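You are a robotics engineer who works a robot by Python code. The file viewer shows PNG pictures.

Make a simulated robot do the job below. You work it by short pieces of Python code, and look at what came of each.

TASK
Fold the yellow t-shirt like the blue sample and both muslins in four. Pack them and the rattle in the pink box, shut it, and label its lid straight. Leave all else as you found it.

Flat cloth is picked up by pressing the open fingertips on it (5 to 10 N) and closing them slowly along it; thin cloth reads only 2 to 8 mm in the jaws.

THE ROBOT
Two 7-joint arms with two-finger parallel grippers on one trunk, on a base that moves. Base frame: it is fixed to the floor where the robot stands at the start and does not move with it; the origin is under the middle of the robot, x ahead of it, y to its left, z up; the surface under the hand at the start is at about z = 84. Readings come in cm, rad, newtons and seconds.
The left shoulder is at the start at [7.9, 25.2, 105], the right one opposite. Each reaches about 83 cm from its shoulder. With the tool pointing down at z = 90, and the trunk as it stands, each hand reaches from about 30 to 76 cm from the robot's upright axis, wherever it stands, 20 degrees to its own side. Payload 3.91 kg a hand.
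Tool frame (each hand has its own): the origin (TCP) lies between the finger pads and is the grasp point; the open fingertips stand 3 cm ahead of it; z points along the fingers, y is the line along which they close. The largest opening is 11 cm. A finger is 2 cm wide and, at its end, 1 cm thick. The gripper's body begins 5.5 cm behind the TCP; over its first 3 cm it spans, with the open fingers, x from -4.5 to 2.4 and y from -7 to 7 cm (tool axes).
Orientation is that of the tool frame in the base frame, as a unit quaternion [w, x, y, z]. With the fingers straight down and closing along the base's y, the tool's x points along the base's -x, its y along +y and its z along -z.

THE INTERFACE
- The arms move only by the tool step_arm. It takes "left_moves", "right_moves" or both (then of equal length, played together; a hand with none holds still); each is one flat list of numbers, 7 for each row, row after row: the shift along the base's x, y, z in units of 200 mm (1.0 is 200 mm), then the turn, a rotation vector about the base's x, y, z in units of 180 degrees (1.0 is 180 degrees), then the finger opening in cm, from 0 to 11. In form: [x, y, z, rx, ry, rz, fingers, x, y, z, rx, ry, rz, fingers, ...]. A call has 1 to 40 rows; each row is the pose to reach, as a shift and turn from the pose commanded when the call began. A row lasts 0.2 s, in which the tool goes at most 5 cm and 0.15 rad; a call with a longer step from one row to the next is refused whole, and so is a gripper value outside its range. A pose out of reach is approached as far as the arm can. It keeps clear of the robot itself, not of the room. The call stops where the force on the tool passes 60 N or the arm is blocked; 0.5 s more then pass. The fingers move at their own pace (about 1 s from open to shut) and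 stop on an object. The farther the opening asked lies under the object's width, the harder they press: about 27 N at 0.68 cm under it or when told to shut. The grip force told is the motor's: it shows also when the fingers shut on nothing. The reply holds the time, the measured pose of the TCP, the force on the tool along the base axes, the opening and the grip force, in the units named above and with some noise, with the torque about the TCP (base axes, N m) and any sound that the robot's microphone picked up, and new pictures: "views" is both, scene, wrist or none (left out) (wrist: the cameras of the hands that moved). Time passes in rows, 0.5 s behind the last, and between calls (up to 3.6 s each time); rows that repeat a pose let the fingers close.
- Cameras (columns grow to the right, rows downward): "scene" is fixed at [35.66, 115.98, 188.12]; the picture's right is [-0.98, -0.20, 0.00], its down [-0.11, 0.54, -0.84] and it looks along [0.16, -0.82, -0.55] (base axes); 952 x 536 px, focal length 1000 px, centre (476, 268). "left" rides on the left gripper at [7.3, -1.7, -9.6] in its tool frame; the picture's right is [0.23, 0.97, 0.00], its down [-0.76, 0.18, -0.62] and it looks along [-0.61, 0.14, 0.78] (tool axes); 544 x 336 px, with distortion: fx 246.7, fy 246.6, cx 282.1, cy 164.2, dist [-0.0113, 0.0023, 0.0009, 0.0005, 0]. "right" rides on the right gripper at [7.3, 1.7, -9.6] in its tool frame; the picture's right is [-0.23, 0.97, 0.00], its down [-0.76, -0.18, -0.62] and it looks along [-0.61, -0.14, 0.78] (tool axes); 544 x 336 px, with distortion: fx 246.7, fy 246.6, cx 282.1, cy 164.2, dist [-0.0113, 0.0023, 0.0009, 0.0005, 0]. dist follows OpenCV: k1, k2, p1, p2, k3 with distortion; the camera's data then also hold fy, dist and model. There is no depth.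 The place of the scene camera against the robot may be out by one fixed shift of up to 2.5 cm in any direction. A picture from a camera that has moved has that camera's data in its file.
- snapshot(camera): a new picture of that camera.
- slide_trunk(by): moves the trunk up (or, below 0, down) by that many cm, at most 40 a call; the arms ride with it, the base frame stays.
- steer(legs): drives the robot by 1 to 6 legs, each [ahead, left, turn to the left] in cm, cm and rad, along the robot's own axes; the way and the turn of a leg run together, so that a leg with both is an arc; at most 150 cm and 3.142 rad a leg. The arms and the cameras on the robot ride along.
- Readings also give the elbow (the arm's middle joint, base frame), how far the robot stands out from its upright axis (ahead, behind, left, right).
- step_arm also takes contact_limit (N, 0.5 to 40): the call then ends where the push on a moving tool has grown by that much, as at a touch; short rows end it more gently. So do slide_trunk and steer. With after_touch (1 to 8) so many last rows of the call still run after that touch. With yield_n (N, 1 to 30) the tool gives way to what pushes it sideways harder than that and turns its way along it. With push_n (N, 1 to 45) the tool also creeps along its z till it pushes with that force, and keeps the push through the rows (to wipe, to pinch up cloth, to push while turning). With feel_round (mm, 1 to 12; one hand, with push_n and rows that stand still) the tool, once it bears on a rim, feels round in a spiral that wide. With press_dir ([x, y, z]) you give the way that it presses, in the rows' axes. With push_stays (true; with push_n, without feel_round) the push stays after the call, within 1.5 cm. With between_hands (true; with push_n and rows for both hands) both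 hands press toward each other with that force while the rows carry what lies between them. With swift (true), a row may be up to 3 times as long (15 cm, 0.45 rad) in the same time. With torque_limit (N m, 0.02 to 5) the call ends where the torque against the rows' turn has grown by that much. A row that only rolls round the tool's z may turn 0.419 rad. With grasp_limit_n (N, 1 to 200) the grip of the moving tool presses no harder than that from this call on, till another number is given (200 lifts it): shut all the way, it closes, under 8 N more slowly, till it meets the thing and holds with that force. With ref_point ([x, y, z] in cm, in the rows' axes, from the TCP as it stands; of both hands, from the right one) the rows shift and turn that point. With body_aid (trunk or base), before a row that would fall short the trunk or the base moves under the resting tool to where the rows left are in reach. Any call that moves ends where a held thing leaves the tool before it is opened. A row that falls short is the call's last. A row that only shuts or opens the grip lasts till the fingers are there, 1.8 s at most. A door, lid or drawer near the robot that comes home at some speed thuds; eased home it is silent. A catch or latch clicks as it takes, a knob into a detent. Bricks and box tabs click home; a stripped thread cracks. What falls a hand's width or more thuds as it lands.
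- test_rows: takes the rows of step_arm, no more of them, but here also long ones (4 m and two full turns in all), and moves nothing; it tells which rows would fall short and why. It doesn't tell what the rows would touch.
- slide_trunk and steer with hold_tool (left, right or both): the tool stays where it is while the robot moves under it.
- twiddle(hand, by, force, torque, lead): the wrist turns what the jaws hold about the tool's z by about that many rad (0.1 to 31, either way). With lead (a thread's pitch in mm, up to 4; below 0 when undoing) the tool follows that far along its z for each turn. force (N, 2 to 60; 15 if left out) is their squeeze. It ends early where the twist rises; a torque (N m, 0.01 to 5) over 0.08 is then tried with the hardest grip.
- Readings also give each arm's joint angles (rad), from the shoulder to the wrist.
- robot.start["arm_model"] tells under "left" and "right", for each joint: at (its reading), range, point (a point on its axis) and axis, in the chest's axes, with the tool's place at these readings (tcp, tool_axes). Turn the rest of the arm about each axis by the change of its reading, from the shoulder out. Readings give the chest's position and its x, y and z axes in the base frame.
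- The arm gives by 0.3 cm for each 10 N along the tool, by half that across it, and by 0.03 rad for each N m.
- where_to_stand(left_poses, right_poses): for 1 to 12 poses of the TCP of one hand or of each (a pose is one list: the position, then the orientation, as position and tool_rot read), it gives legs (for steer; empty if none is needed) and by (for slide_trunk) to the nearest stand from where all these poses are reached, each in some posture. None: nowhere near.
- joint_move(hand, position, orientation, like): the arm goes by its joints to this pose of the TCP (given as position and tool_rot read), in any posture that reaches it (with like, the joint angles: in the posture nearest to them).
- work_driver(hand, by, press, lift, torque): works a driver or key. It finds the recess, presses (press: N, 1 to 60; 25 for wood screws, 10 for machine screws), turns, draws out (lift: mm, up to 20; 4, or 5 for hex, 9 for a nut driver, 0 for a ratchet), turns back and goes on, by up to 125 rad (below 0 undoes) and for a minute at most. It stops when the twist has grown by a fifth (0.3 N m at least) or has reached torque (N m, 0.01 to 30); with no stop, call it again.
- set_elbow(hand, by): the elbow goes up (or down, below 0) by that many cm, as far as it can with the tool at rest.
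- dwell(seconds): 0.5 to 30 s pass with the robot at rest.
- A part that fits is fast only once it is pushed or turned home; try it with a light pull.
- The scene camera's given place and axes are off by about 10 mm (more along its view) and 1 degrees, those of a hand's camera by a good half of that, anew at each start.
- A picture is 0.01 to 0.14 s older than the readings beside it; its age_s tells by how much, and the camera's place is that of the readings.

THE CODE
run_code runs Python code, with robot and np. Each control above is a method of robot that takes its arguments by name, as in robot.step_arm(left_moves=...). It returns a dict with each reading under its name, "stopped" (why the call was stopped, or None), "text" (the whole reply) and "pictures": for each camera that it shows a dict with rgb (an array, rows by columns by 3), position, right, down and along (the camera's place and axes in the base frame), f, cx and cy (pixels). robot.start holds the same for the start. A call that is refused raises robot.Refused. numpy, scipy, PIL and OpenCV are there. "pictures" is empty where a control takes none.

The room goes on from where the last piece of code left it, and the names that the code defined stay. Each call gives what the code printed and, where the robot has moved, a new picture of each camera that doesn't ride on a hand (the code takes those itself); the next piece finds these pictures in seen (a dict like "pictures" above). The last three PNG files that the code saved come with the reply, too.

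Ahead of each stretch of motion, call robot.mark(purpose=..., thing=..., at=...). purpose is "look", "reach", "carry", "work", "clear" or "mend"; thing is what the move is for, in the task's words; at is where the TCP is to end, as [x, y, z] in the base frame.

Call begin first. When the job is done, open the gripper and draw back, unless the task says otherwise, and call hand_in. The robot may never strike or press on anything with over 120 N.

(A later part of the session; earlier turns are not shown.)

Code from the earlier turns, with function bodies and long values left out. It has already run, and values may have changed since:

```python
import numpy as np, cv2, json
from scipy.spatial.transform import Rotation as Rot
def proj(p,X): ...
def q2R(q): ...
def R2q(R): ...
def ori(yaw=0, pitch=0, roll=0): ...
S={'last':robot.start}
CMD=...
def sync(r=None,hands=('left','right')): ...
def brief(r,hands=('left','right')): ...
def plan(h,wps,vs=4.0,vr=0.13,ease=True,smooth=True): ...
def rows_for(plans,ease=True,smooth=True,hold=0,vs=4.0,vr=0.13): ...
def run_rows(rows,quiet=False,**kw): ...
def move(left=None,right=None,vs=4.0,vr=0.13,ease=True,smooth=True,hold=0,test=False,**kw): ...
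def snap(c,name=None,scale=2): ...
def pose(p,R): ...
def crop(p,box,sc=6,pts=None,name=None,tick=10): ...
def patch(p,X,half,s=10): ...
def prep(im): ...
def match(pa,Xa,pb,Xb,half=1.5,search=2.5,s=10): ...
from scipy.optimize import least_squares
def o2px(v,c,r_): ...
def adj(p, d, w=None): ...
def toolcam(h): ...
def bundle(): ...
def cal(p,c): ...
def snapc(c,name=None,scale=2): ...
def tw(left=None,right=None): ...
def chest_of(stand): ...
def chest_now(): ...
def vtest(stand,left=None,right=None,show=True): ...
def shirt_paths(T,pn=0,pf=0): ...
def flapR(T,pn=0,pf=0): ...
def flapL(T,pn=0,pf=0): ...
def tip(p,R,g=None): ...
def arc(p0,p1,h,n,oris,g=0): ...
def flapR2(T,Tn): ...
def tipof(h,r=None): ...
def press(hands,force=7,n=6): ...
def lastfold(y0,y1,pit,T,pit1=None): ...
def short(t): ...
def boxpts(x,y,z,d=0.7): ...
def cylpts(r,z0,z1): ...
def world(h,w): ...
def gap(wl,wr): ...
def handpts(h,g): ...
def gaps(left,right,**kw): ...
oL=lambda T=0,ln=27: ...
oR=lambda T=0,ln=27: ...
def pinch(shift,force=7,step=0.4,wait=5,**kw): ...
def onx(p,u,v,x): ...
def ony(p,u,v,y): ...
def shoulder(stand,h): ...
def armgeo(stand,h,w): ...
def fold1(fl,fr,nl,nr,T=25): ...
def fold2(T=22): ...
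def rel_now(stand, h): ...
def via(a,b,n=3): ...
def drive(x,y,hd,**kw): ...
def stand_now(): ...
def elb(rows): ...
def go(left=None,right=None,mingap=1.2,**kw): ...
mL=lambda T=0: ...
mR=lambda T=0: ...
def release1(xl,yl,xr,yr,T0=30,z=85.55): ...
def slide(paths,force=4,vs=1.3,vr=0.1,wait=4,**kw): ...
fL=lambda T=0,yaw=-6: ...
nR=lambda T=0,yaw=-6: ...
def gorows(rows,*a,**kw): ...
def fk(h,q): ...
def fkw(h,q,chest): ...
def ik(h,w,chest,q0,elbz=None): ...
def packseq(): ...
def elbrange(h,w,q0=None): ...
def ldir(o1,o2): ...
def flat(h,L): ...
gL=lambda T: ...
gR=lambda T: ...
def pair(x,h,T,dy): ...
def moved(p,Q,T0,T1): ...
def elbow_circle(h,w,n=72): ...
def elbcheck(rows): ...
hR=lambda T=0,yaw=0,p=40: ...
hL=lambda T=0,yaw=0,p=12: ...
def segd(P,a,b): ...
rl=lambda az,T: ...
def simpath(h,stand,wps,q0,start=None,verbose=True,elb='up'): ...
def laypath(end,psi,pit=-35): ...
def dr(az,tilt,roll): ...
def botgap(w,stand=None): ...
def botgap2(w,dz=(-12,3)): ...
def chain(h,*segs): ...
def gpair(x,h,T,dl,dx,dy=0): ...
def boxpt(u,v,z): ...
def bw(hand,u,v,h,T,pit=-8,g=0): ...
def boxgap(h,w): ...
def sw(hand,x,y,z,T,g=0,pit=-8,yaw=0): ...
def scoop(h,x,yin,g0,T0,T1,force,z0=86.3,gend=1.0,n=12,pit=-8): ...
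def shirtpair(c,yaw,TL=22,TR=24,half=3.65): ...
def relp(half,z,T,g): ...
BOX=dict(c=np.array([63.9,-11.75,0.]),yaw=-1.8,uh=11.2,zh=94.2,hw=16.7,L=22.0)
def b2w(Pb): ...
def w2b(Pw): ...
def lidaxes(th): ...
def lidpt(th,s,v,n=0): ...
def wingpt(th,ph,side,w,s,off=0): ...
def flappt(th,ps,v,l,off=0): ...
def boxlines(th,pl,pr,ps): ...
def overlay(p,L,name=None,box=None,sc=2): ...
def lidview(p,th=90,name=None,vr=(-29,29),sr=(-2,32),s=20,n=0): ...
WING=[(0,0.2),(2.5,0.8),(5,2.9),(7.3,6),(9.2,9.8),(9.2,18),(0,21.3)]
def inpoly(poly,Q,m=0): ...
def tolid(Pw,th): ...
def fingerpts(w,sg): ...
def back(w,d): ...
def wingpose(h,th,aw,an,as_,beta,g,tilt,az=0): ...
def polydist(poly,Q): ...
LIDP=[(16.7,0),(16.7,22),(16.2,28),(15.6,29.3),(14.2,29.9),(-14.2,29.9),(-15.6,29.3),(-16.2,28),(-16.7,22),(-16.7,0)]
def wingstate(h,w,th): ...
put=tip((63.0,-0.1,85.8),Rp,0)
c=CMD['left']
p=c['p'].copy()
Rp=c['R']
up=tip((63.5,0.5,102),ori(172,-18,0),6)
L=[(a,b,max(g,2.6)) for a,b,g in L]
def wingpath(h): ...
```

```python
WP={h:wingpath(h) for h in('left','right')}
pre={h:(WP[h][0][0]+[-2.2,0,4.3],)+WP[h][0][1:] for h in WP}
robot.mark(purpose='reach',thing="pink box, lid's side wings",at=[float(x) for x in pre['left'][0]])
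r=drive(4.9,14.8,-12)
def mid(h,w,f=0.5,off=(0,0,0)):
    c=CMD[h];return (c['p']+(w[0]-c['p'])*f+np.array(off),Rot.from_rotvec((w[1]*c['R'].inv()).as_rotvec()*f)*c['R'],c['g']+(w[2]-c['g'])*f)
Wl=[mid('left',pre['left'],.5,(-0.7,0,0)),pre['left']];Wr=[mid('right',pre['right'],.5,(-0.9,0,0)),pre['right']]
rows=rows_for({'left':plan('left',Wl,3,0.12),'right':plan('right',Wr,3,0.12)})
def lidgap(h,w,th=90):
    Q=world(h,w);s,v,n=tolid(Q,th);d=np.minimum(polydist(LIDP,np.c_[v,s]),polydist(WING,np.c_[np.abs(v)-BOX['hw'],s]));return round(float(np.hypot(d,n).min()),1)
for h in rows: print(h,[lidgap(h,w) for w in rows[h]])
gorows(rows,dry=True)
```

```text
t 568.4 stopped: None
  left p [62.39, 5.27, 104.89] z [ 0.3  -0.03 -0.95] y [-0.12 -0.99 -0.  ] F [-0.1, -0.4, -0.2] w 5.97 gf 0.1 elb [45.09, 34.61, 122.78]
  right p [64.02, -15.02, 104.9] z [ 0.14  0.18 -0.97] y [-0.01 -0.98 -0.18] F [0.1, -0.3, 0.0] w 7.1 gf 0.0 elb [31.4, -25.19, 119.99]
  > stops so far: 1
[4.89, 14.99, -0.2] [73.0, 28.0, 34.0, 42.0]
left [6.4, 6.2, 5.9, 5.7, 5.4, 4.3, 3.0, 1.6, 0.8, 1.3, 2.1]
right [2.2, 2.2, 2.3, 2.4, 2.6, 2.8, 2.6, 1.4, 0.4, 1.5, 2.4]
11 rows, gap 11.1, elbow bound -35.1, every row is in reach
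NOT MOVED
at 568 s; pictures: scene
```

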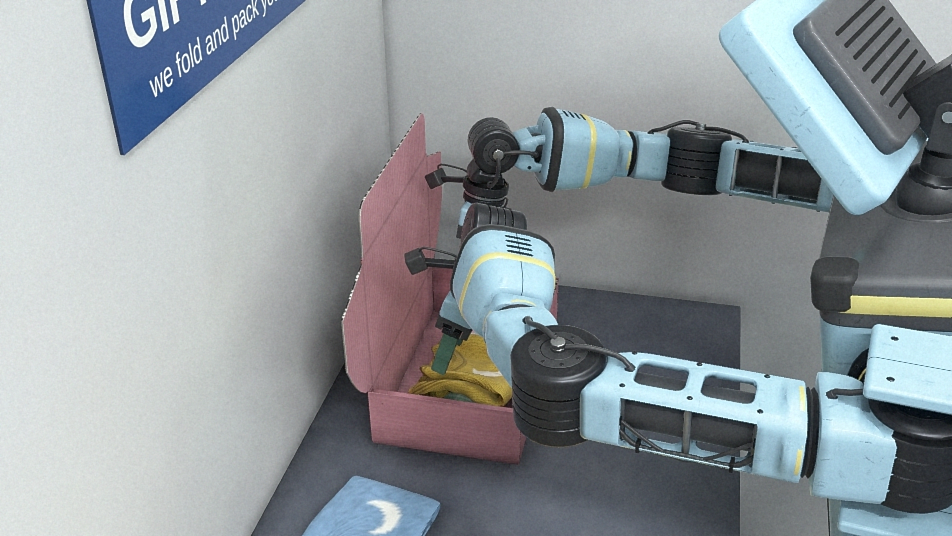

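```python
pre={'left':wingpose('left',90,1.0,3.8,17.0,44,8.3,43,-5),'right':wingpose('right',90,1.0,3.8,17.0,48,8.3,41,0)}
Wl=[mid('left',pre['left'],.6,(-0.7,0,2.8)),pre['left']];Wr=[mid('right',pre['right'],.6,(-0.7,0,2.8)),pre['right']]
rows=rows_for({'left':plan('left',Wl,3,0.12),'right':plan('right',Wr,3,0.12)})
G={h:[lidgap(h,w) for w in rows[h]] for h in rows};print(G)
if min(min(g) for g in G.values())>=1.6:
    r=gorows(rows)
    PL=snapc('left');PR=snapc('right');P=snapc('scene')
    overlay(PL,boxlines(90,0,0,0),'l0.png');overlay(PR,boxlines(90,0,0,0),'r0.png')
```

```text
{'left': [6.3, 6.0, 5.7, 5.5, 4.9, 3.4, 2.2, 1.7, 1.7, 2.1], 'right': [2.1, 1.9, 1.7, 1.6, 2.4, 2.6, 1.3, 0.8, 1.6, 2.2]}
at 568 s; pictures: none, as the robot has not moved
```

```python
Wl=[mid('left',pre['left'],.72,(-1.4,0,2.2)),pre['left']];Wr=[mid('right',pre['right'],.75,(-1.7,0.5,2.0)),pre['right']]
rows=rows_for({'left':plan('left',Wl,3,0.12),'right':plan('right',Wr,3,0.12)})
G={h:[lidgap(h,w) for w in rows[h]] for h in rows};print(G)
if min(min(g) for g in G.values())>=1.5:
    r=gorows(rows)
    PL=snapc('left');PR=snapc('right');P=snapc('scene')
    overlay(PL,boxlines(90,0,0,0),'l0.png');overlay(PR,boxlines(90,0,0,0),'r0.png')
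```

```text
{'left': [6.6, 6.7, 6.6, 6.4, 6.1, 4.6, 3.2, 2.2, 1.7, 2.1], 'right': [2.3, 2.5, 2.5, 2.6, 3.1, 3.7, 2.4, 1.4, 1.6, 2.2]}
at 568 s; pictures: none, as the robot has not moved
```

```python
r=gorows(rows)
PL=snapc('left');PR=snapc('right');P=snapc('scene')
overlay(PL,boxlines(90,0,0,0),'l0.png');overlay(PR,boxlines(90,0,0,0),'r0.png');
```

```text
10 rows, gap 11.1, elbow bound -33.9, every row is in reach
t 571.5 stopped: None
  left p [72.5, 8.98, 115.62] z [ 0.68 -0.08 -0.73] y [-0.59 -0.65 -0.48] F [0.1, -0.1, -0.5] w 8.18 gf 0.1 elb [45.1, 37.7, 128.71]
  right p [71.23, -32.73, 115.77] z [ 0.66 -0.02 -0.75] y [ 0.54 -0.68  0.49] F [0.2, -0.2, -0.5] w 8.4 gf 0.1 elb [28.49, -30.3, 124.09]
  > left joints allow a turn about the tool's z of: [3.491, -2.967]
  > right joints allow a turn about the tool's z of: [3.84, -2.269]
  > stops so far: 1
at 572 s; pictures: scene, l0.png, r0.png
```

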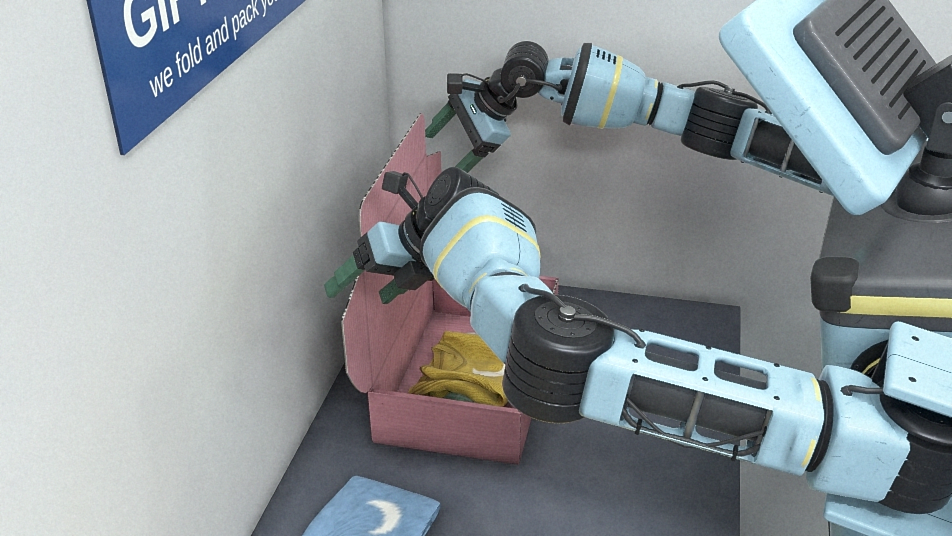

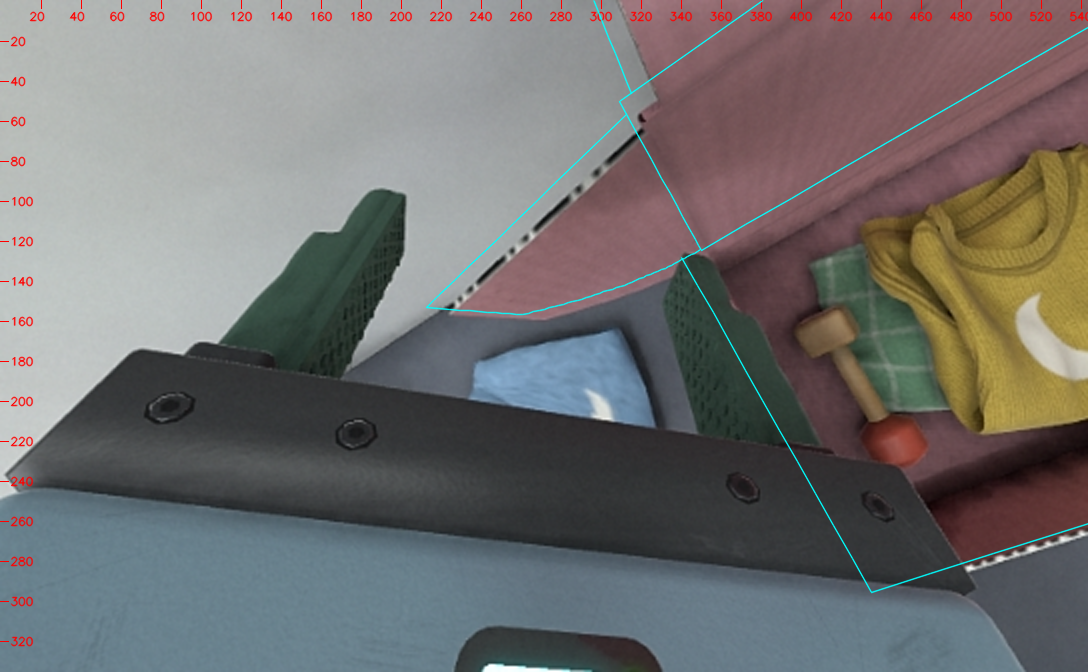

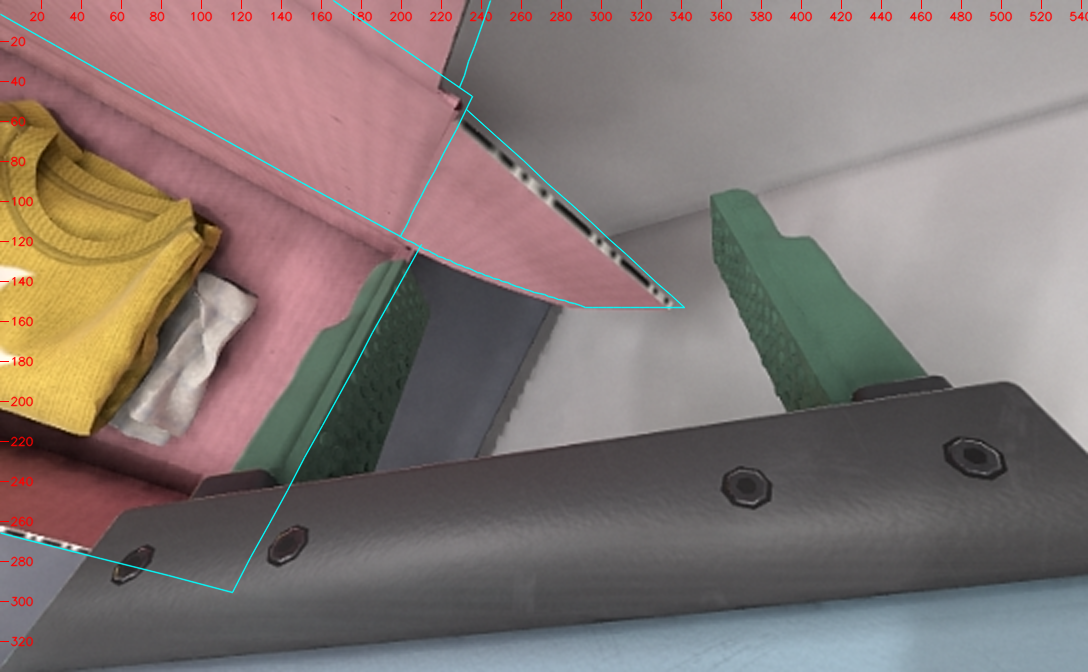

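```python
def fitoff(p,obs,prior=(1,1,3)):
    f=lambda d:np.r_[np.concatenate([proj(p,np.array([X+d]))[0]-uv for X,uv in obs]),d*np.array(prior)*2]
    s=least_squares(f,np.zeros(3));print(np.round(s.x,2),np.round(s.fun[:-3],1));return s.x
OFF={}
OFF['left']=fitoff(PL,[(wingpt(90,0,1,9.2,18),(224,156)),(wingpt(90,0,1,9.2,9.8),(271,159)),(wingpt(90,0,1,0,21.3),(322,64)),(lidpt(90,22,16.7),(318,57))])
OFF['right']=fitoff(PR,[(wingpt(90,0,-1,9.2,18),(335,152)),(wingpt(90,0,-1,9.2,9.8),(282,152)),(wingpt(90,0,-1,0,21.3),(229,59)),(lidpt(90,22,-16.7),(231,51))])
sh=lambda L,d:[[np.array(q)+d for q in l] for l in L]
overlay(PL,sh(boxlines(90,0,0,0),OFF['left']),'l0.png',(190,0,420,190),4);overlay(PR,sh(boxlines(90,0,0,0),OFF['right']),'r0.png',(150,0,380,190),4);
```

```text
[-0.33 -0.25 -0.56] [-2.3 -0.1 -4.4 -0.5  1.  -0.5  2.2  0.8]
[-0.02  0.14 -0.6 ] [ 0.2  0.5  6.8  0.5 -1.8 -1.4 -1.   0.8]
at 572 s; pictures: l0.png, r0.png
```

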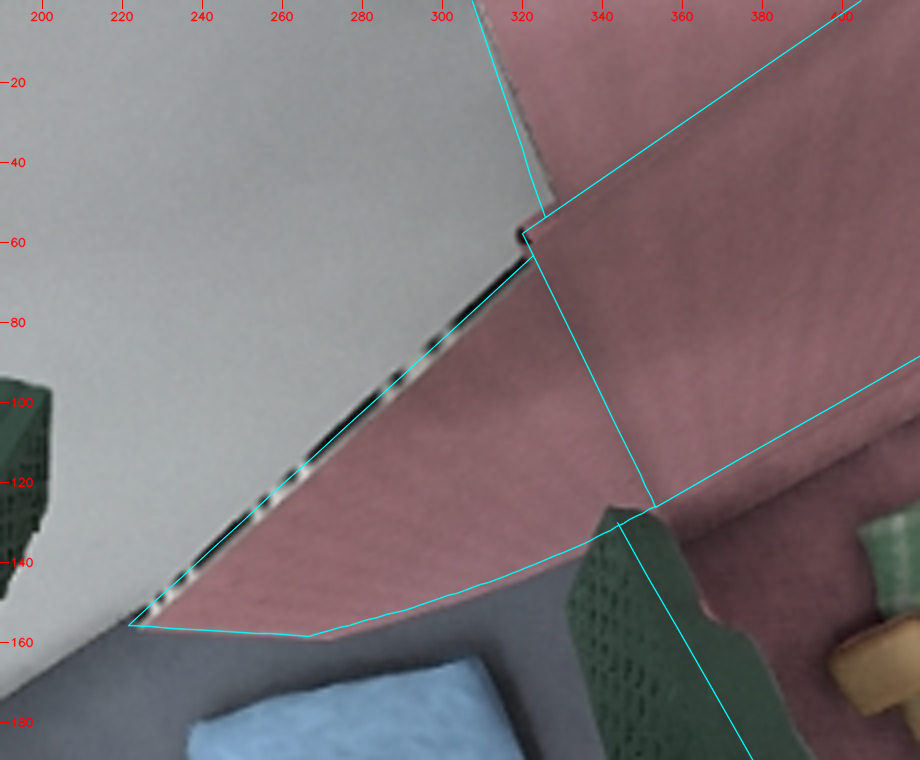

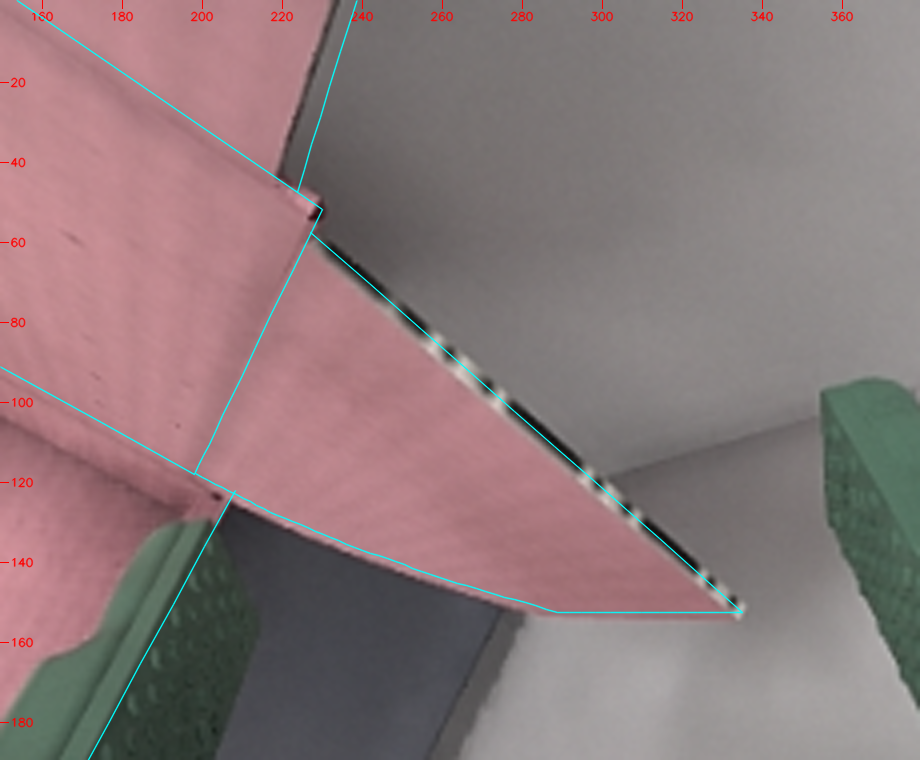

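```python
OFF['left']=np.array([-0.35,-0.3,-0.55]);OFF['right']=np.array([0,0.2,-0.6])
def off(h,w,dg=0): return (w[0]+OFF[h],w[1],w[2]+dg)
def wingpath(h):
    T=[(0.8,1.4,12.3,48,8.2,47),(0.0,1.6,12.6,30,8.0,45),(-0.8,1.7,13.1,10,7.6,41),(-1.3,1.7,14.0,-12,7.2,37),(-2,1.7,14.8,-34,6.8,34),(-4.5,1.7,15,-42,6.5,33),(-7.5,1.7,15,-42,6.5,33),(-10,1.7,15,-38,6,34)]
    AZ=[-5,-5,-5,-6,-7,-8,-9,-10]
    return [wingpose(h,90,a,b,c,d+(0.85*z if h=='left' else 0),g,t,z if h=='left' else 0) for (a,b,c,d,g,t),z in zip(T,AZ)]
WP={h:wingpath(h) for h in('left','right')}
for w in WP['right']: print(wingstate('right',w,90))
robot.mark(purpose='work',thing="pink box, lid's side wings",at=[float(x) for x in off('left',WP['left'][-1])[0]])
pl_={}
for h in WP:
    W=[off(h,w) for w in WP[h][:4]];w0=(W[0][0]+[-0.3,0,2.6],W[0][1],W[0][2])
    pl_[h]=plan(h,[w0]+W,1.3,0.09)
rows=rows_for(pl_)
print([lidgap('right',(w[0]-OFF['right'],w[1],w[2])) for w in rows['right'][:7]])
r=gorows(rows)
PL=snapc('left','l0.png');PR=snapc('right','r0.png');P=snapc('scene')
```

```text
B phi>=-1 at r7.4 s18.6 (n=233) | A nmin 0.7 phi<=40 | body-lid 1.5 ymax -38.0
B phi>=19 at r8.3 s18.2 (n=393) | A nmin 0.8 phi<=65 | body-lid 2.1 ymax -38.5
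B phi>=37 at r9.2 s17.9 (n=478) | A nmin 0.9 phi<=91 | body-lid 3.1 ymax -37.8
B phi>=50 at r9.2 s16.5 (n=435) | A nmin 0.8 phi<=97 | body-lid 4.7 ymax -37.2
B phi>=69 at r9.1 s15.8 (n=460) | A nmin 0.8 phi<=103 | body-lid 4.1 ymax -38.4
B phi>=91 at r7.5 s13.8 (n=547) | A nmin 0.8 phi<=131 | body-lid 3.9 ymax -36.3
B phi>=117 at r6.9 s12.0 (n=536) | A nmin 0.8 phi<=149 | body-lid 3.9 ymax -33.3
B phi>=136 at r6.1 s13.2 (n=493) | A nmin 0.8 phi<=168 | body-lid 3.8 ymax -30.4
[2.5, 1.6, 1.0, 0.8, 0.4, 0.1, 0.0]
18 rows, gap 27.0, elbow bound -33.5, every row is in reach
t 575.7 stopped: None
  left p [71.3, 7.37, 109.48] z [ 0.6  -0.08 -0.8 ] y [ 0.1  -0.98  0.18] F [0.2, 2.7, 1.4] w 7.28 gf 0.8 elb [45.2, 35.99, 122.58]
  right p [70.22, -31.14, 109.57] z [ 0.6  -0.02 -0.8 ] y [-0.19 -0.97 -0.12] F [-1.1, -2.5, 0.5] w 7.4 gf 1.1 elb [28.2, -30.38, 120.51]
  > left joints allow a turn about the tool's z of: [4.538, -1.92]
  > right joints allow a turn about the tool's z of: [2.793, -3.316]
  > stops so far: 1
at 576 s; pictures: scene, l0.png, r0.png
```

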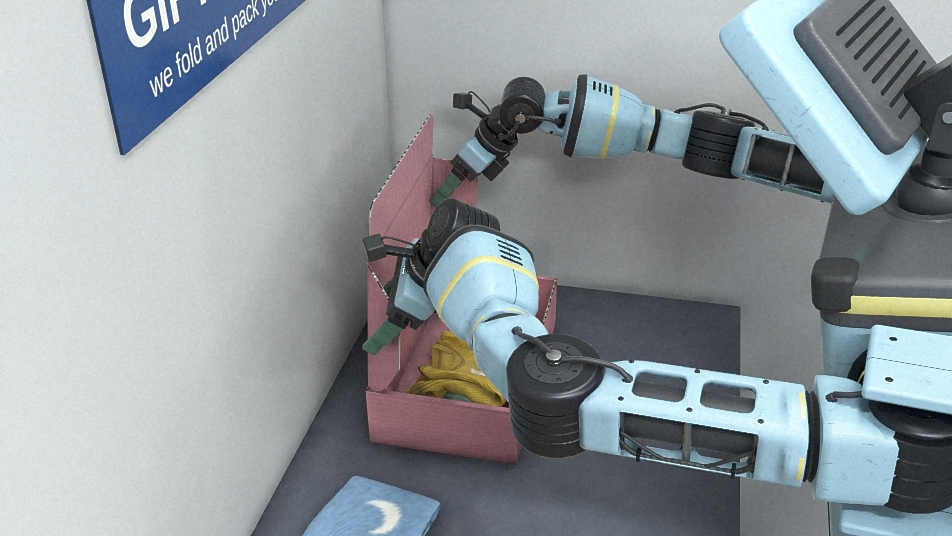

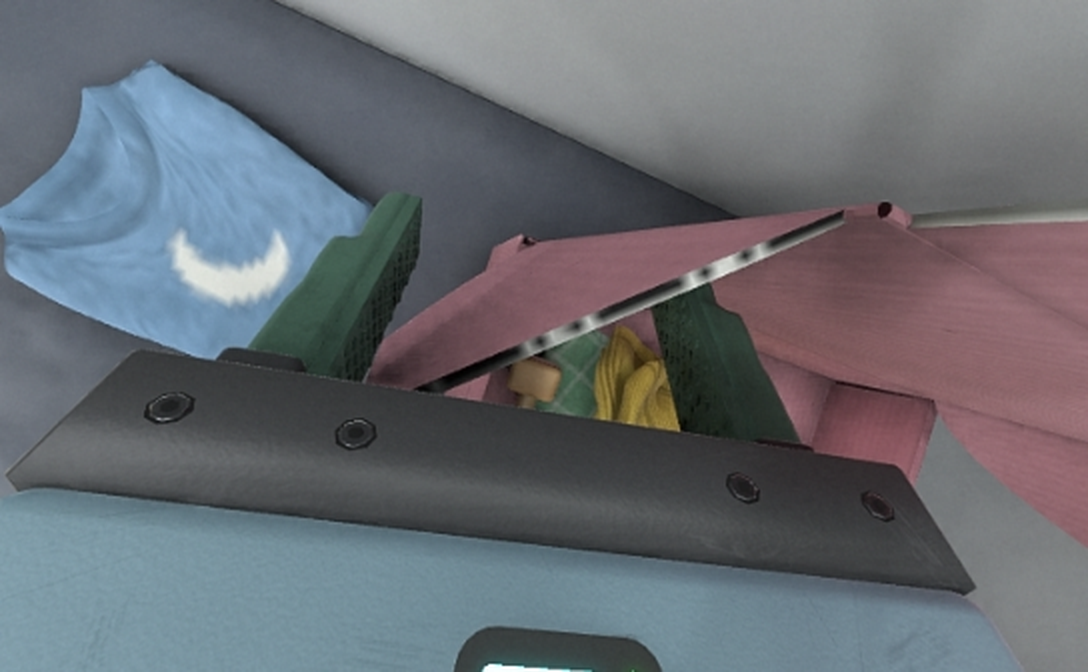

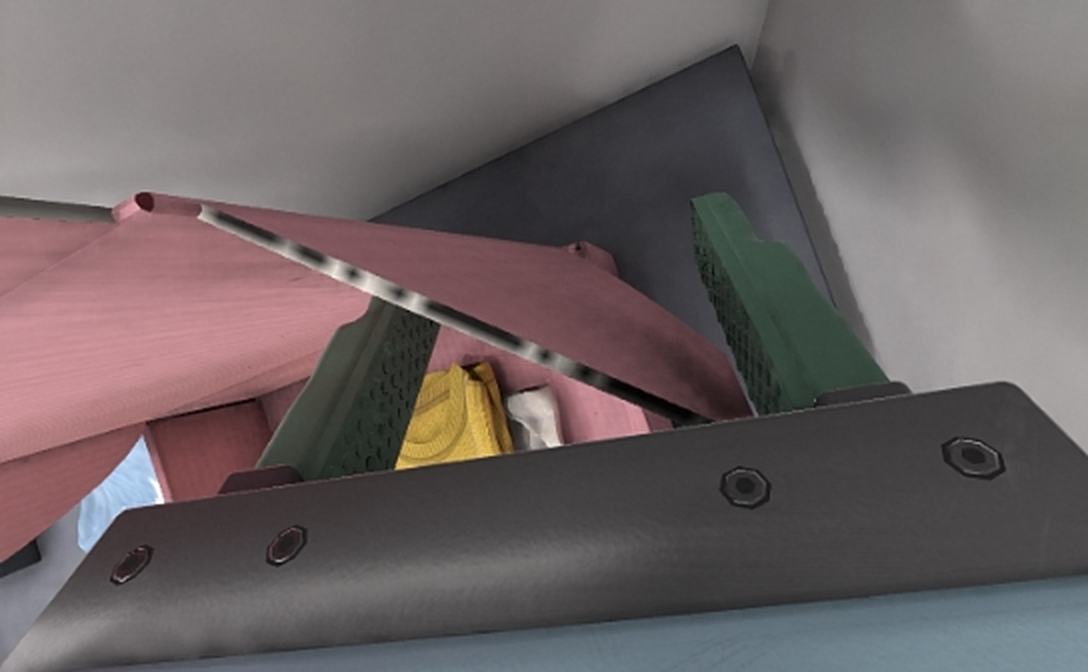

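```python
r=go(left=[off('left',w) for w in WP['left'][4:7]],right=[off('right',w) for w in WP['right'][4:7]],vs=1.1,vr=0.08)
PL=snapc('left','l0.png');PR=snapc('right','r0.png');P=snapc('scene')
overlay(P,boxlines(88,117,117,0),'a.png',(320,90,580,480),3);
```

```text
12 rows, gap 12.8, elbow bound -33.6, every row is in reach
t 578.5 stopped: None
  left p [69.79, 0.0, 109.64] z [ 0.54 -0.1  -0.84] y [ 0.51 -0.76  0.41] F [0.3, 2.1, -0.6] w 6.45 gf 0.7 elb [43.52, 27.99, 122.61]
  right p [69.28, -23.65, 109.77] z [ 0.54 -0.03 -0.84] y [-0.59 -0.73 -0.36] F [-0.5, -2.6, 0.3] w 6.55 gf 0.8 elb [29.21, -29.0, 119.99]
  > left joints allow a turn about the tool's z of: [4.887, -1.396]
  > right joints allow a turn about the tool's z of: [2.094, -4.014]
  > stops so far: 1
at 578 s; pictures: scene, l0.png, r0.png, a.png
```

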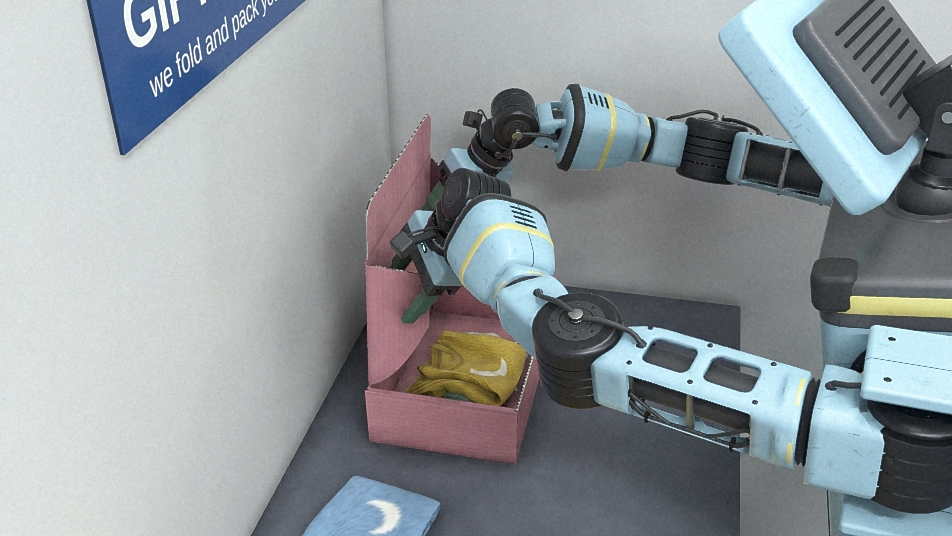

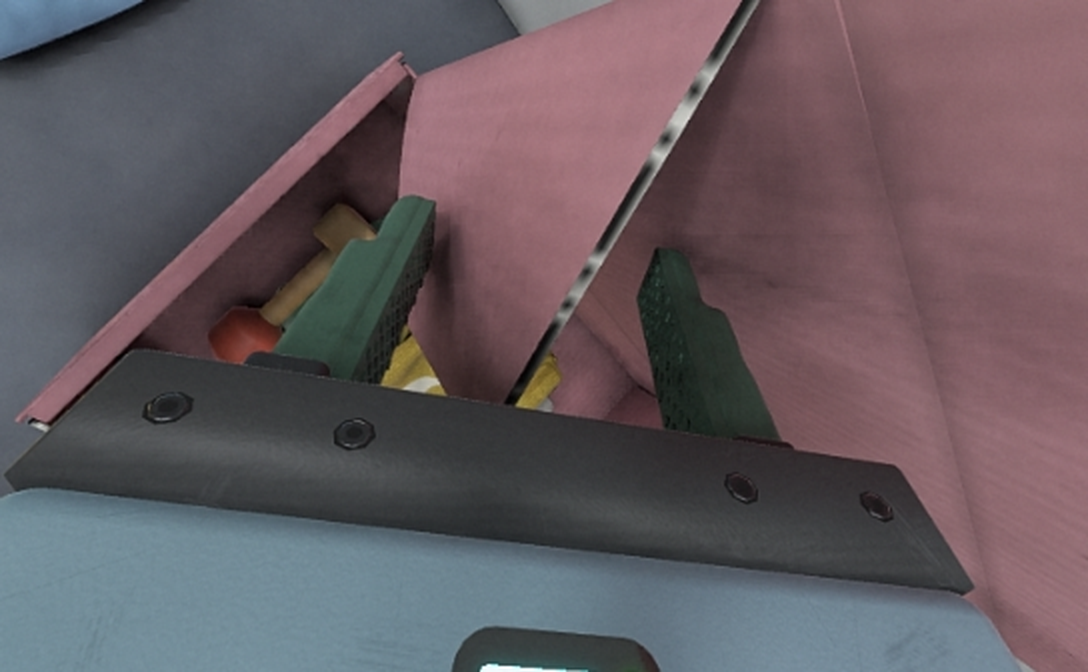

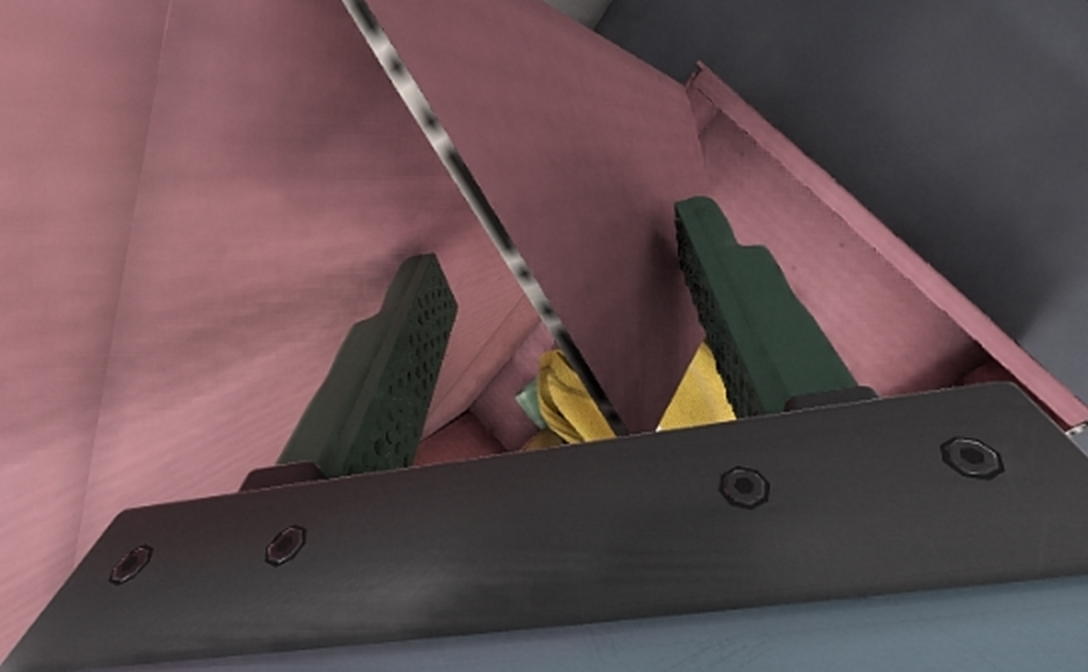

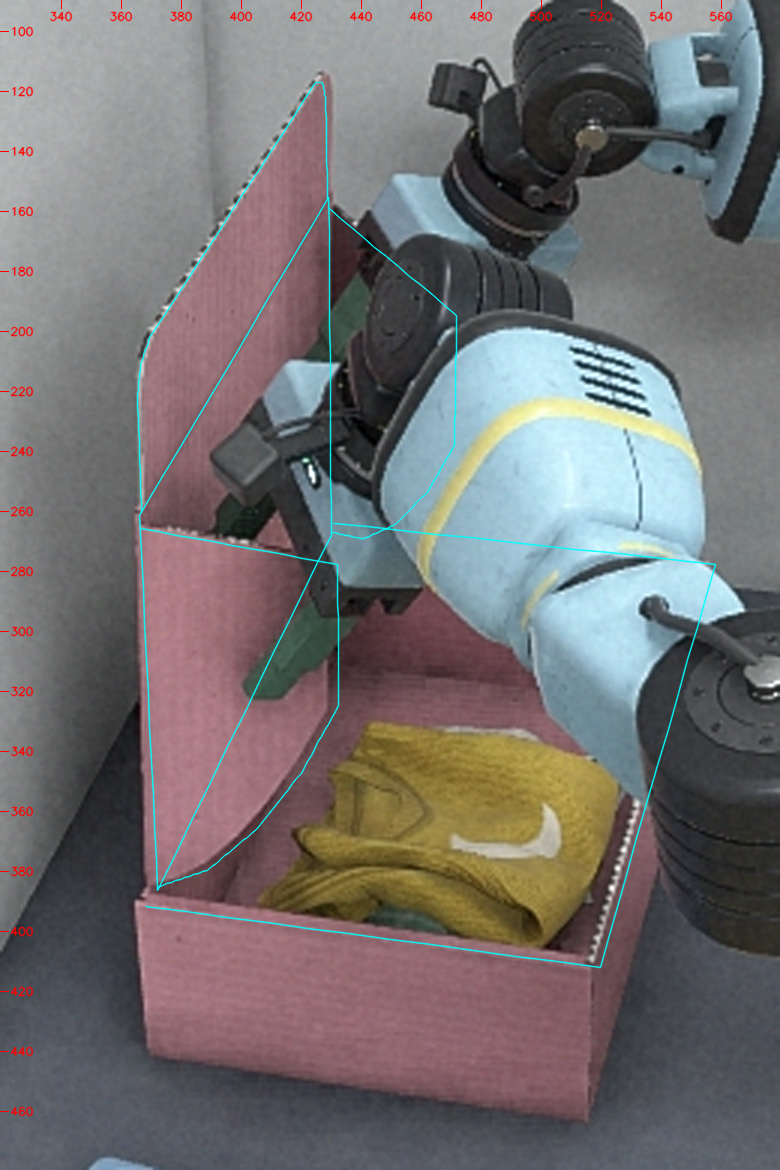

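```python
def wp(h,a,b,c,d,g,t,z=-9,th=90): return off(h,wingpose(h,th,a,b,c,d+(0.85*z if h=='left' else 0),g,t,z if h=='left' else 0))
print(wingstate('right',wingpose('right',90,-11,2.0,15,-38,6,34),90))
segs={h:chain(h,([wp(h,-11,2.0,15,-38,6,34,-10)],1.0,0.08,True)) for h in('left','right')}
for h in segs:
    segs[h]+= [segs[h][-1]]*2
    a=segs[h][-1];b=wp(h,-5.2,2.2,15.3,-40,6.3,33,-8)
    for f in np.linspace(0,1,6)[1:]:
        segs[h].append((a[0]+(b[0]-a[0])*f,Rot.from_rotvec((b[1]*a[1].inv()).as_rotvec()*f)*a[1],a[2]+(b[2]-a[2])*f))
print(len(segs['left']),len(segs['right']))
n=max(len(v) for v in segs.values())
for h in segs: segs[h]=segs[h]+[segs[h][-1]]*(n-len(segs[h]))
r=gorows(segs)
PL=snapc('left','l0.png');PR=snapc('right','r0.png');P=snapc('scene')
overlay(P,sh(boxlines(88,100,100,0),np.array([.5,0,0])),'a.png',(320,90,580,480),3);
```

```text
B phi>=140 at r7.0 s13.2 (n=360) | A nmin 1.1 | body-lid 4.1 ymax -29.4
12 12
12 rows, gap 5.6, elbow bound -33.0, every row is in reach
t 581.3 stopped: None
  left p [69.46, 2.28, 110.06] z [ 0.54 -0.1  -0.84] y [ 0.48 -0.78  0.4 ] F [-0.2, 0.4, -0.6] w 6.2 gf 0.6 elb [44.29, 30.9, 122.51]
  right p [68.84, -25.93, 110.2] z [ 0.55 -0.01 -0.84] y [-0.56 -0.75 -0.35] F [-0.1, -0.2, -0.2] w 6.3 gf 0.1 elb [28.5, -30.01, 120.21]
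  > left joints allow a turn about the tool's z of: [4.887, -1.396]
  > right joints allow a turn about the tool's z of: [2.094, -4.014]
  > stops so far: 1
at 581 s; pictures: scene, l0.png, r0.png, a.png
```

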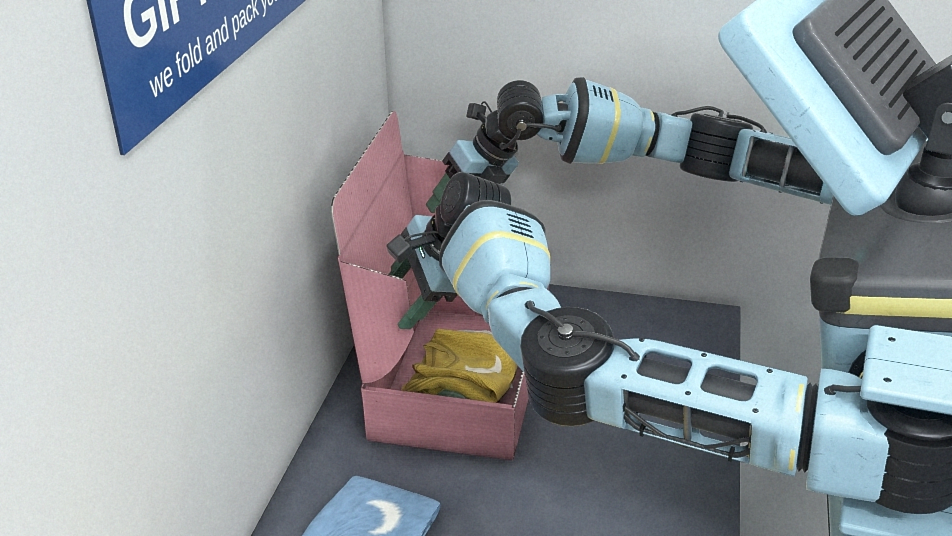

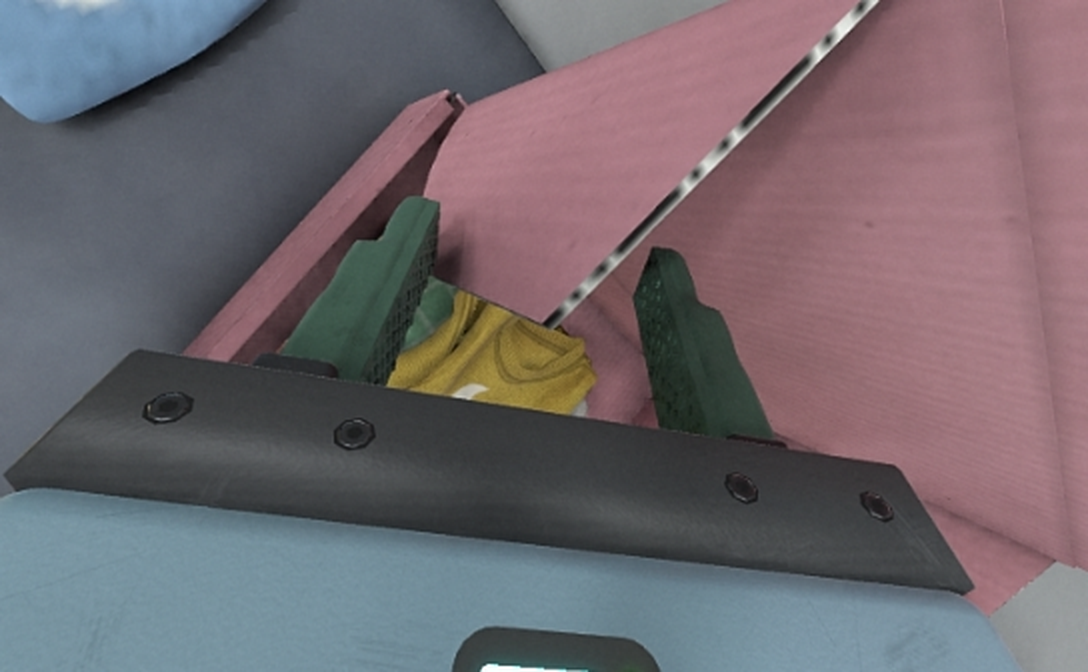

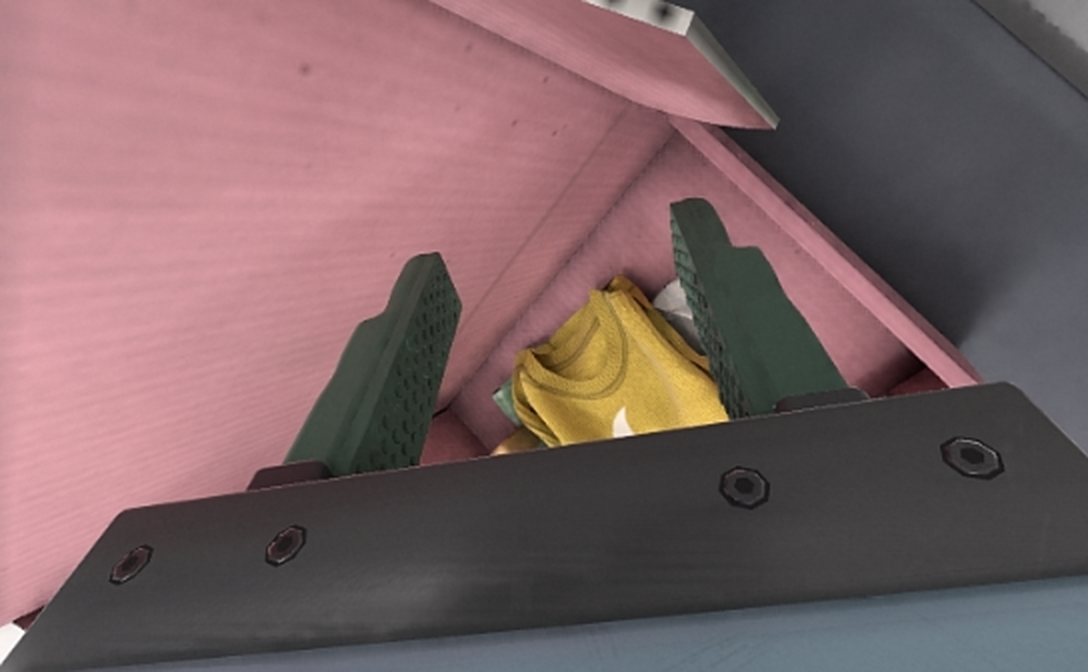

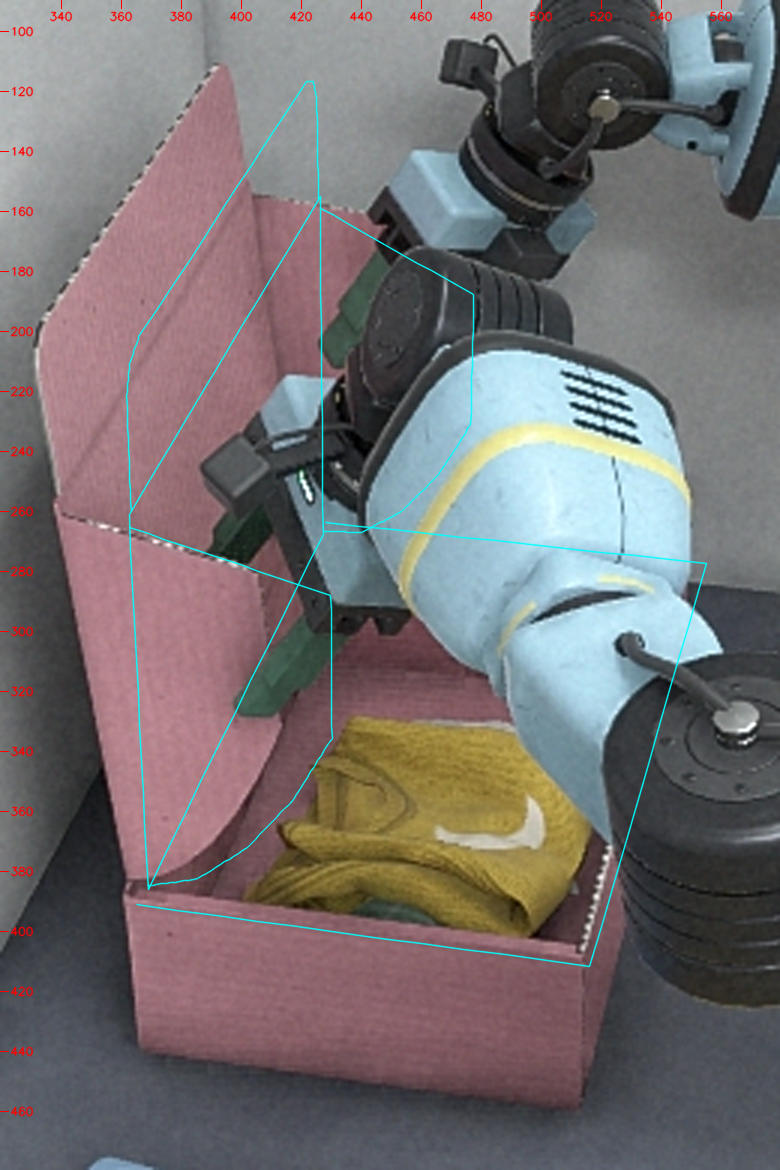

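```python
BOX0=dict(BOX)
def setbox(x): BOX['c']=np.array([x[0],x[1],0.]);BOX['yaw']=x[2]
def feat(k,x):
    setbox(x);th,pl,pr,ps=x[3:7]
    if k[0]=='b': return b2w(list(k[1:]))
    if k[0]=='l': return lidpt(th,k[1],k[2])
    if k[0]=='wl': return wingpt(th,pl,1,k[1],k[2])
    if k[0]=='wr': return wingpt(th,pr,-1,k[1],k[2])
    if k[0]=='f': return flappt(th,ps,k[1],k[2])
def fitbox(obs,x0,pw=(.3,.3,.3,.02,.02,.02,.02)):
    x0=np.array(x0,float)
    f=lambda x:np.r_[np.concatenate([(proj(p,np.array([feat(k,x)+o]))[0]-uv)*w for p,o,w,L in obs for k,uv in L]),(x-x0)*np.array(pw)]
    s=least_squares(f,x0);setbox(s.x);print(np.round(s.x,1),np.round(s.fun[:-7].reshape(-1,2),1).tolist());return s.x
Z3=np.zeros(3)
def showbox(x,views):
    setbox(x)
    for p,o,name,box,sc in views: overlay(p,sh(boxlines(*x[3:7]),o),name,box,sc)
X=fitbox([(P,Z3,1,[(('b',-11.3,18,94.2),(514,408.3)),(('b',11.4,18,94.2),(361.7,387.7)),(('l',22,16.7),(338.3,257.3)),(('wl',9.2,18),(407.3,281)),(('wl',9.2,9.8),(413.7,331.7)),(('wr',0,21.3),(404,155))]),
          (PL,OFF['left'],.5,[(('wl',9.2,18),(274,164)),(('b',11.4,18,94.2),(223,45))]),
          (PR,OFF['right'],.5,[(('wr',9.2,18),(345,12)),(('wr',9.2,9.8),(388,62))])],[64.5,-12,-2.5,95,105,88,0])
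showbox(X,[(P,Z3,'a.png',(320,90,580,480),3),(PL,OFF['left'],'l0.png',None,2),(PR,OFF['right'],'r0.png',None,2)])
```

```text
[ 65.4 -12.6  -0.5  96.2  92.1  71.9   0. ] [[-0.9, -2.1], [0.3, 0.5], [-0.9, -0.3], [-0.9, -0.7], [1.8, -2.8], [-3.0, 0.9], [-1.7, -0.2], [0.5, -2.1], [0.7, 0.3], [1.1, 0.6]]
at 581 s; pictures: a.png, l0.png, r0.png
```

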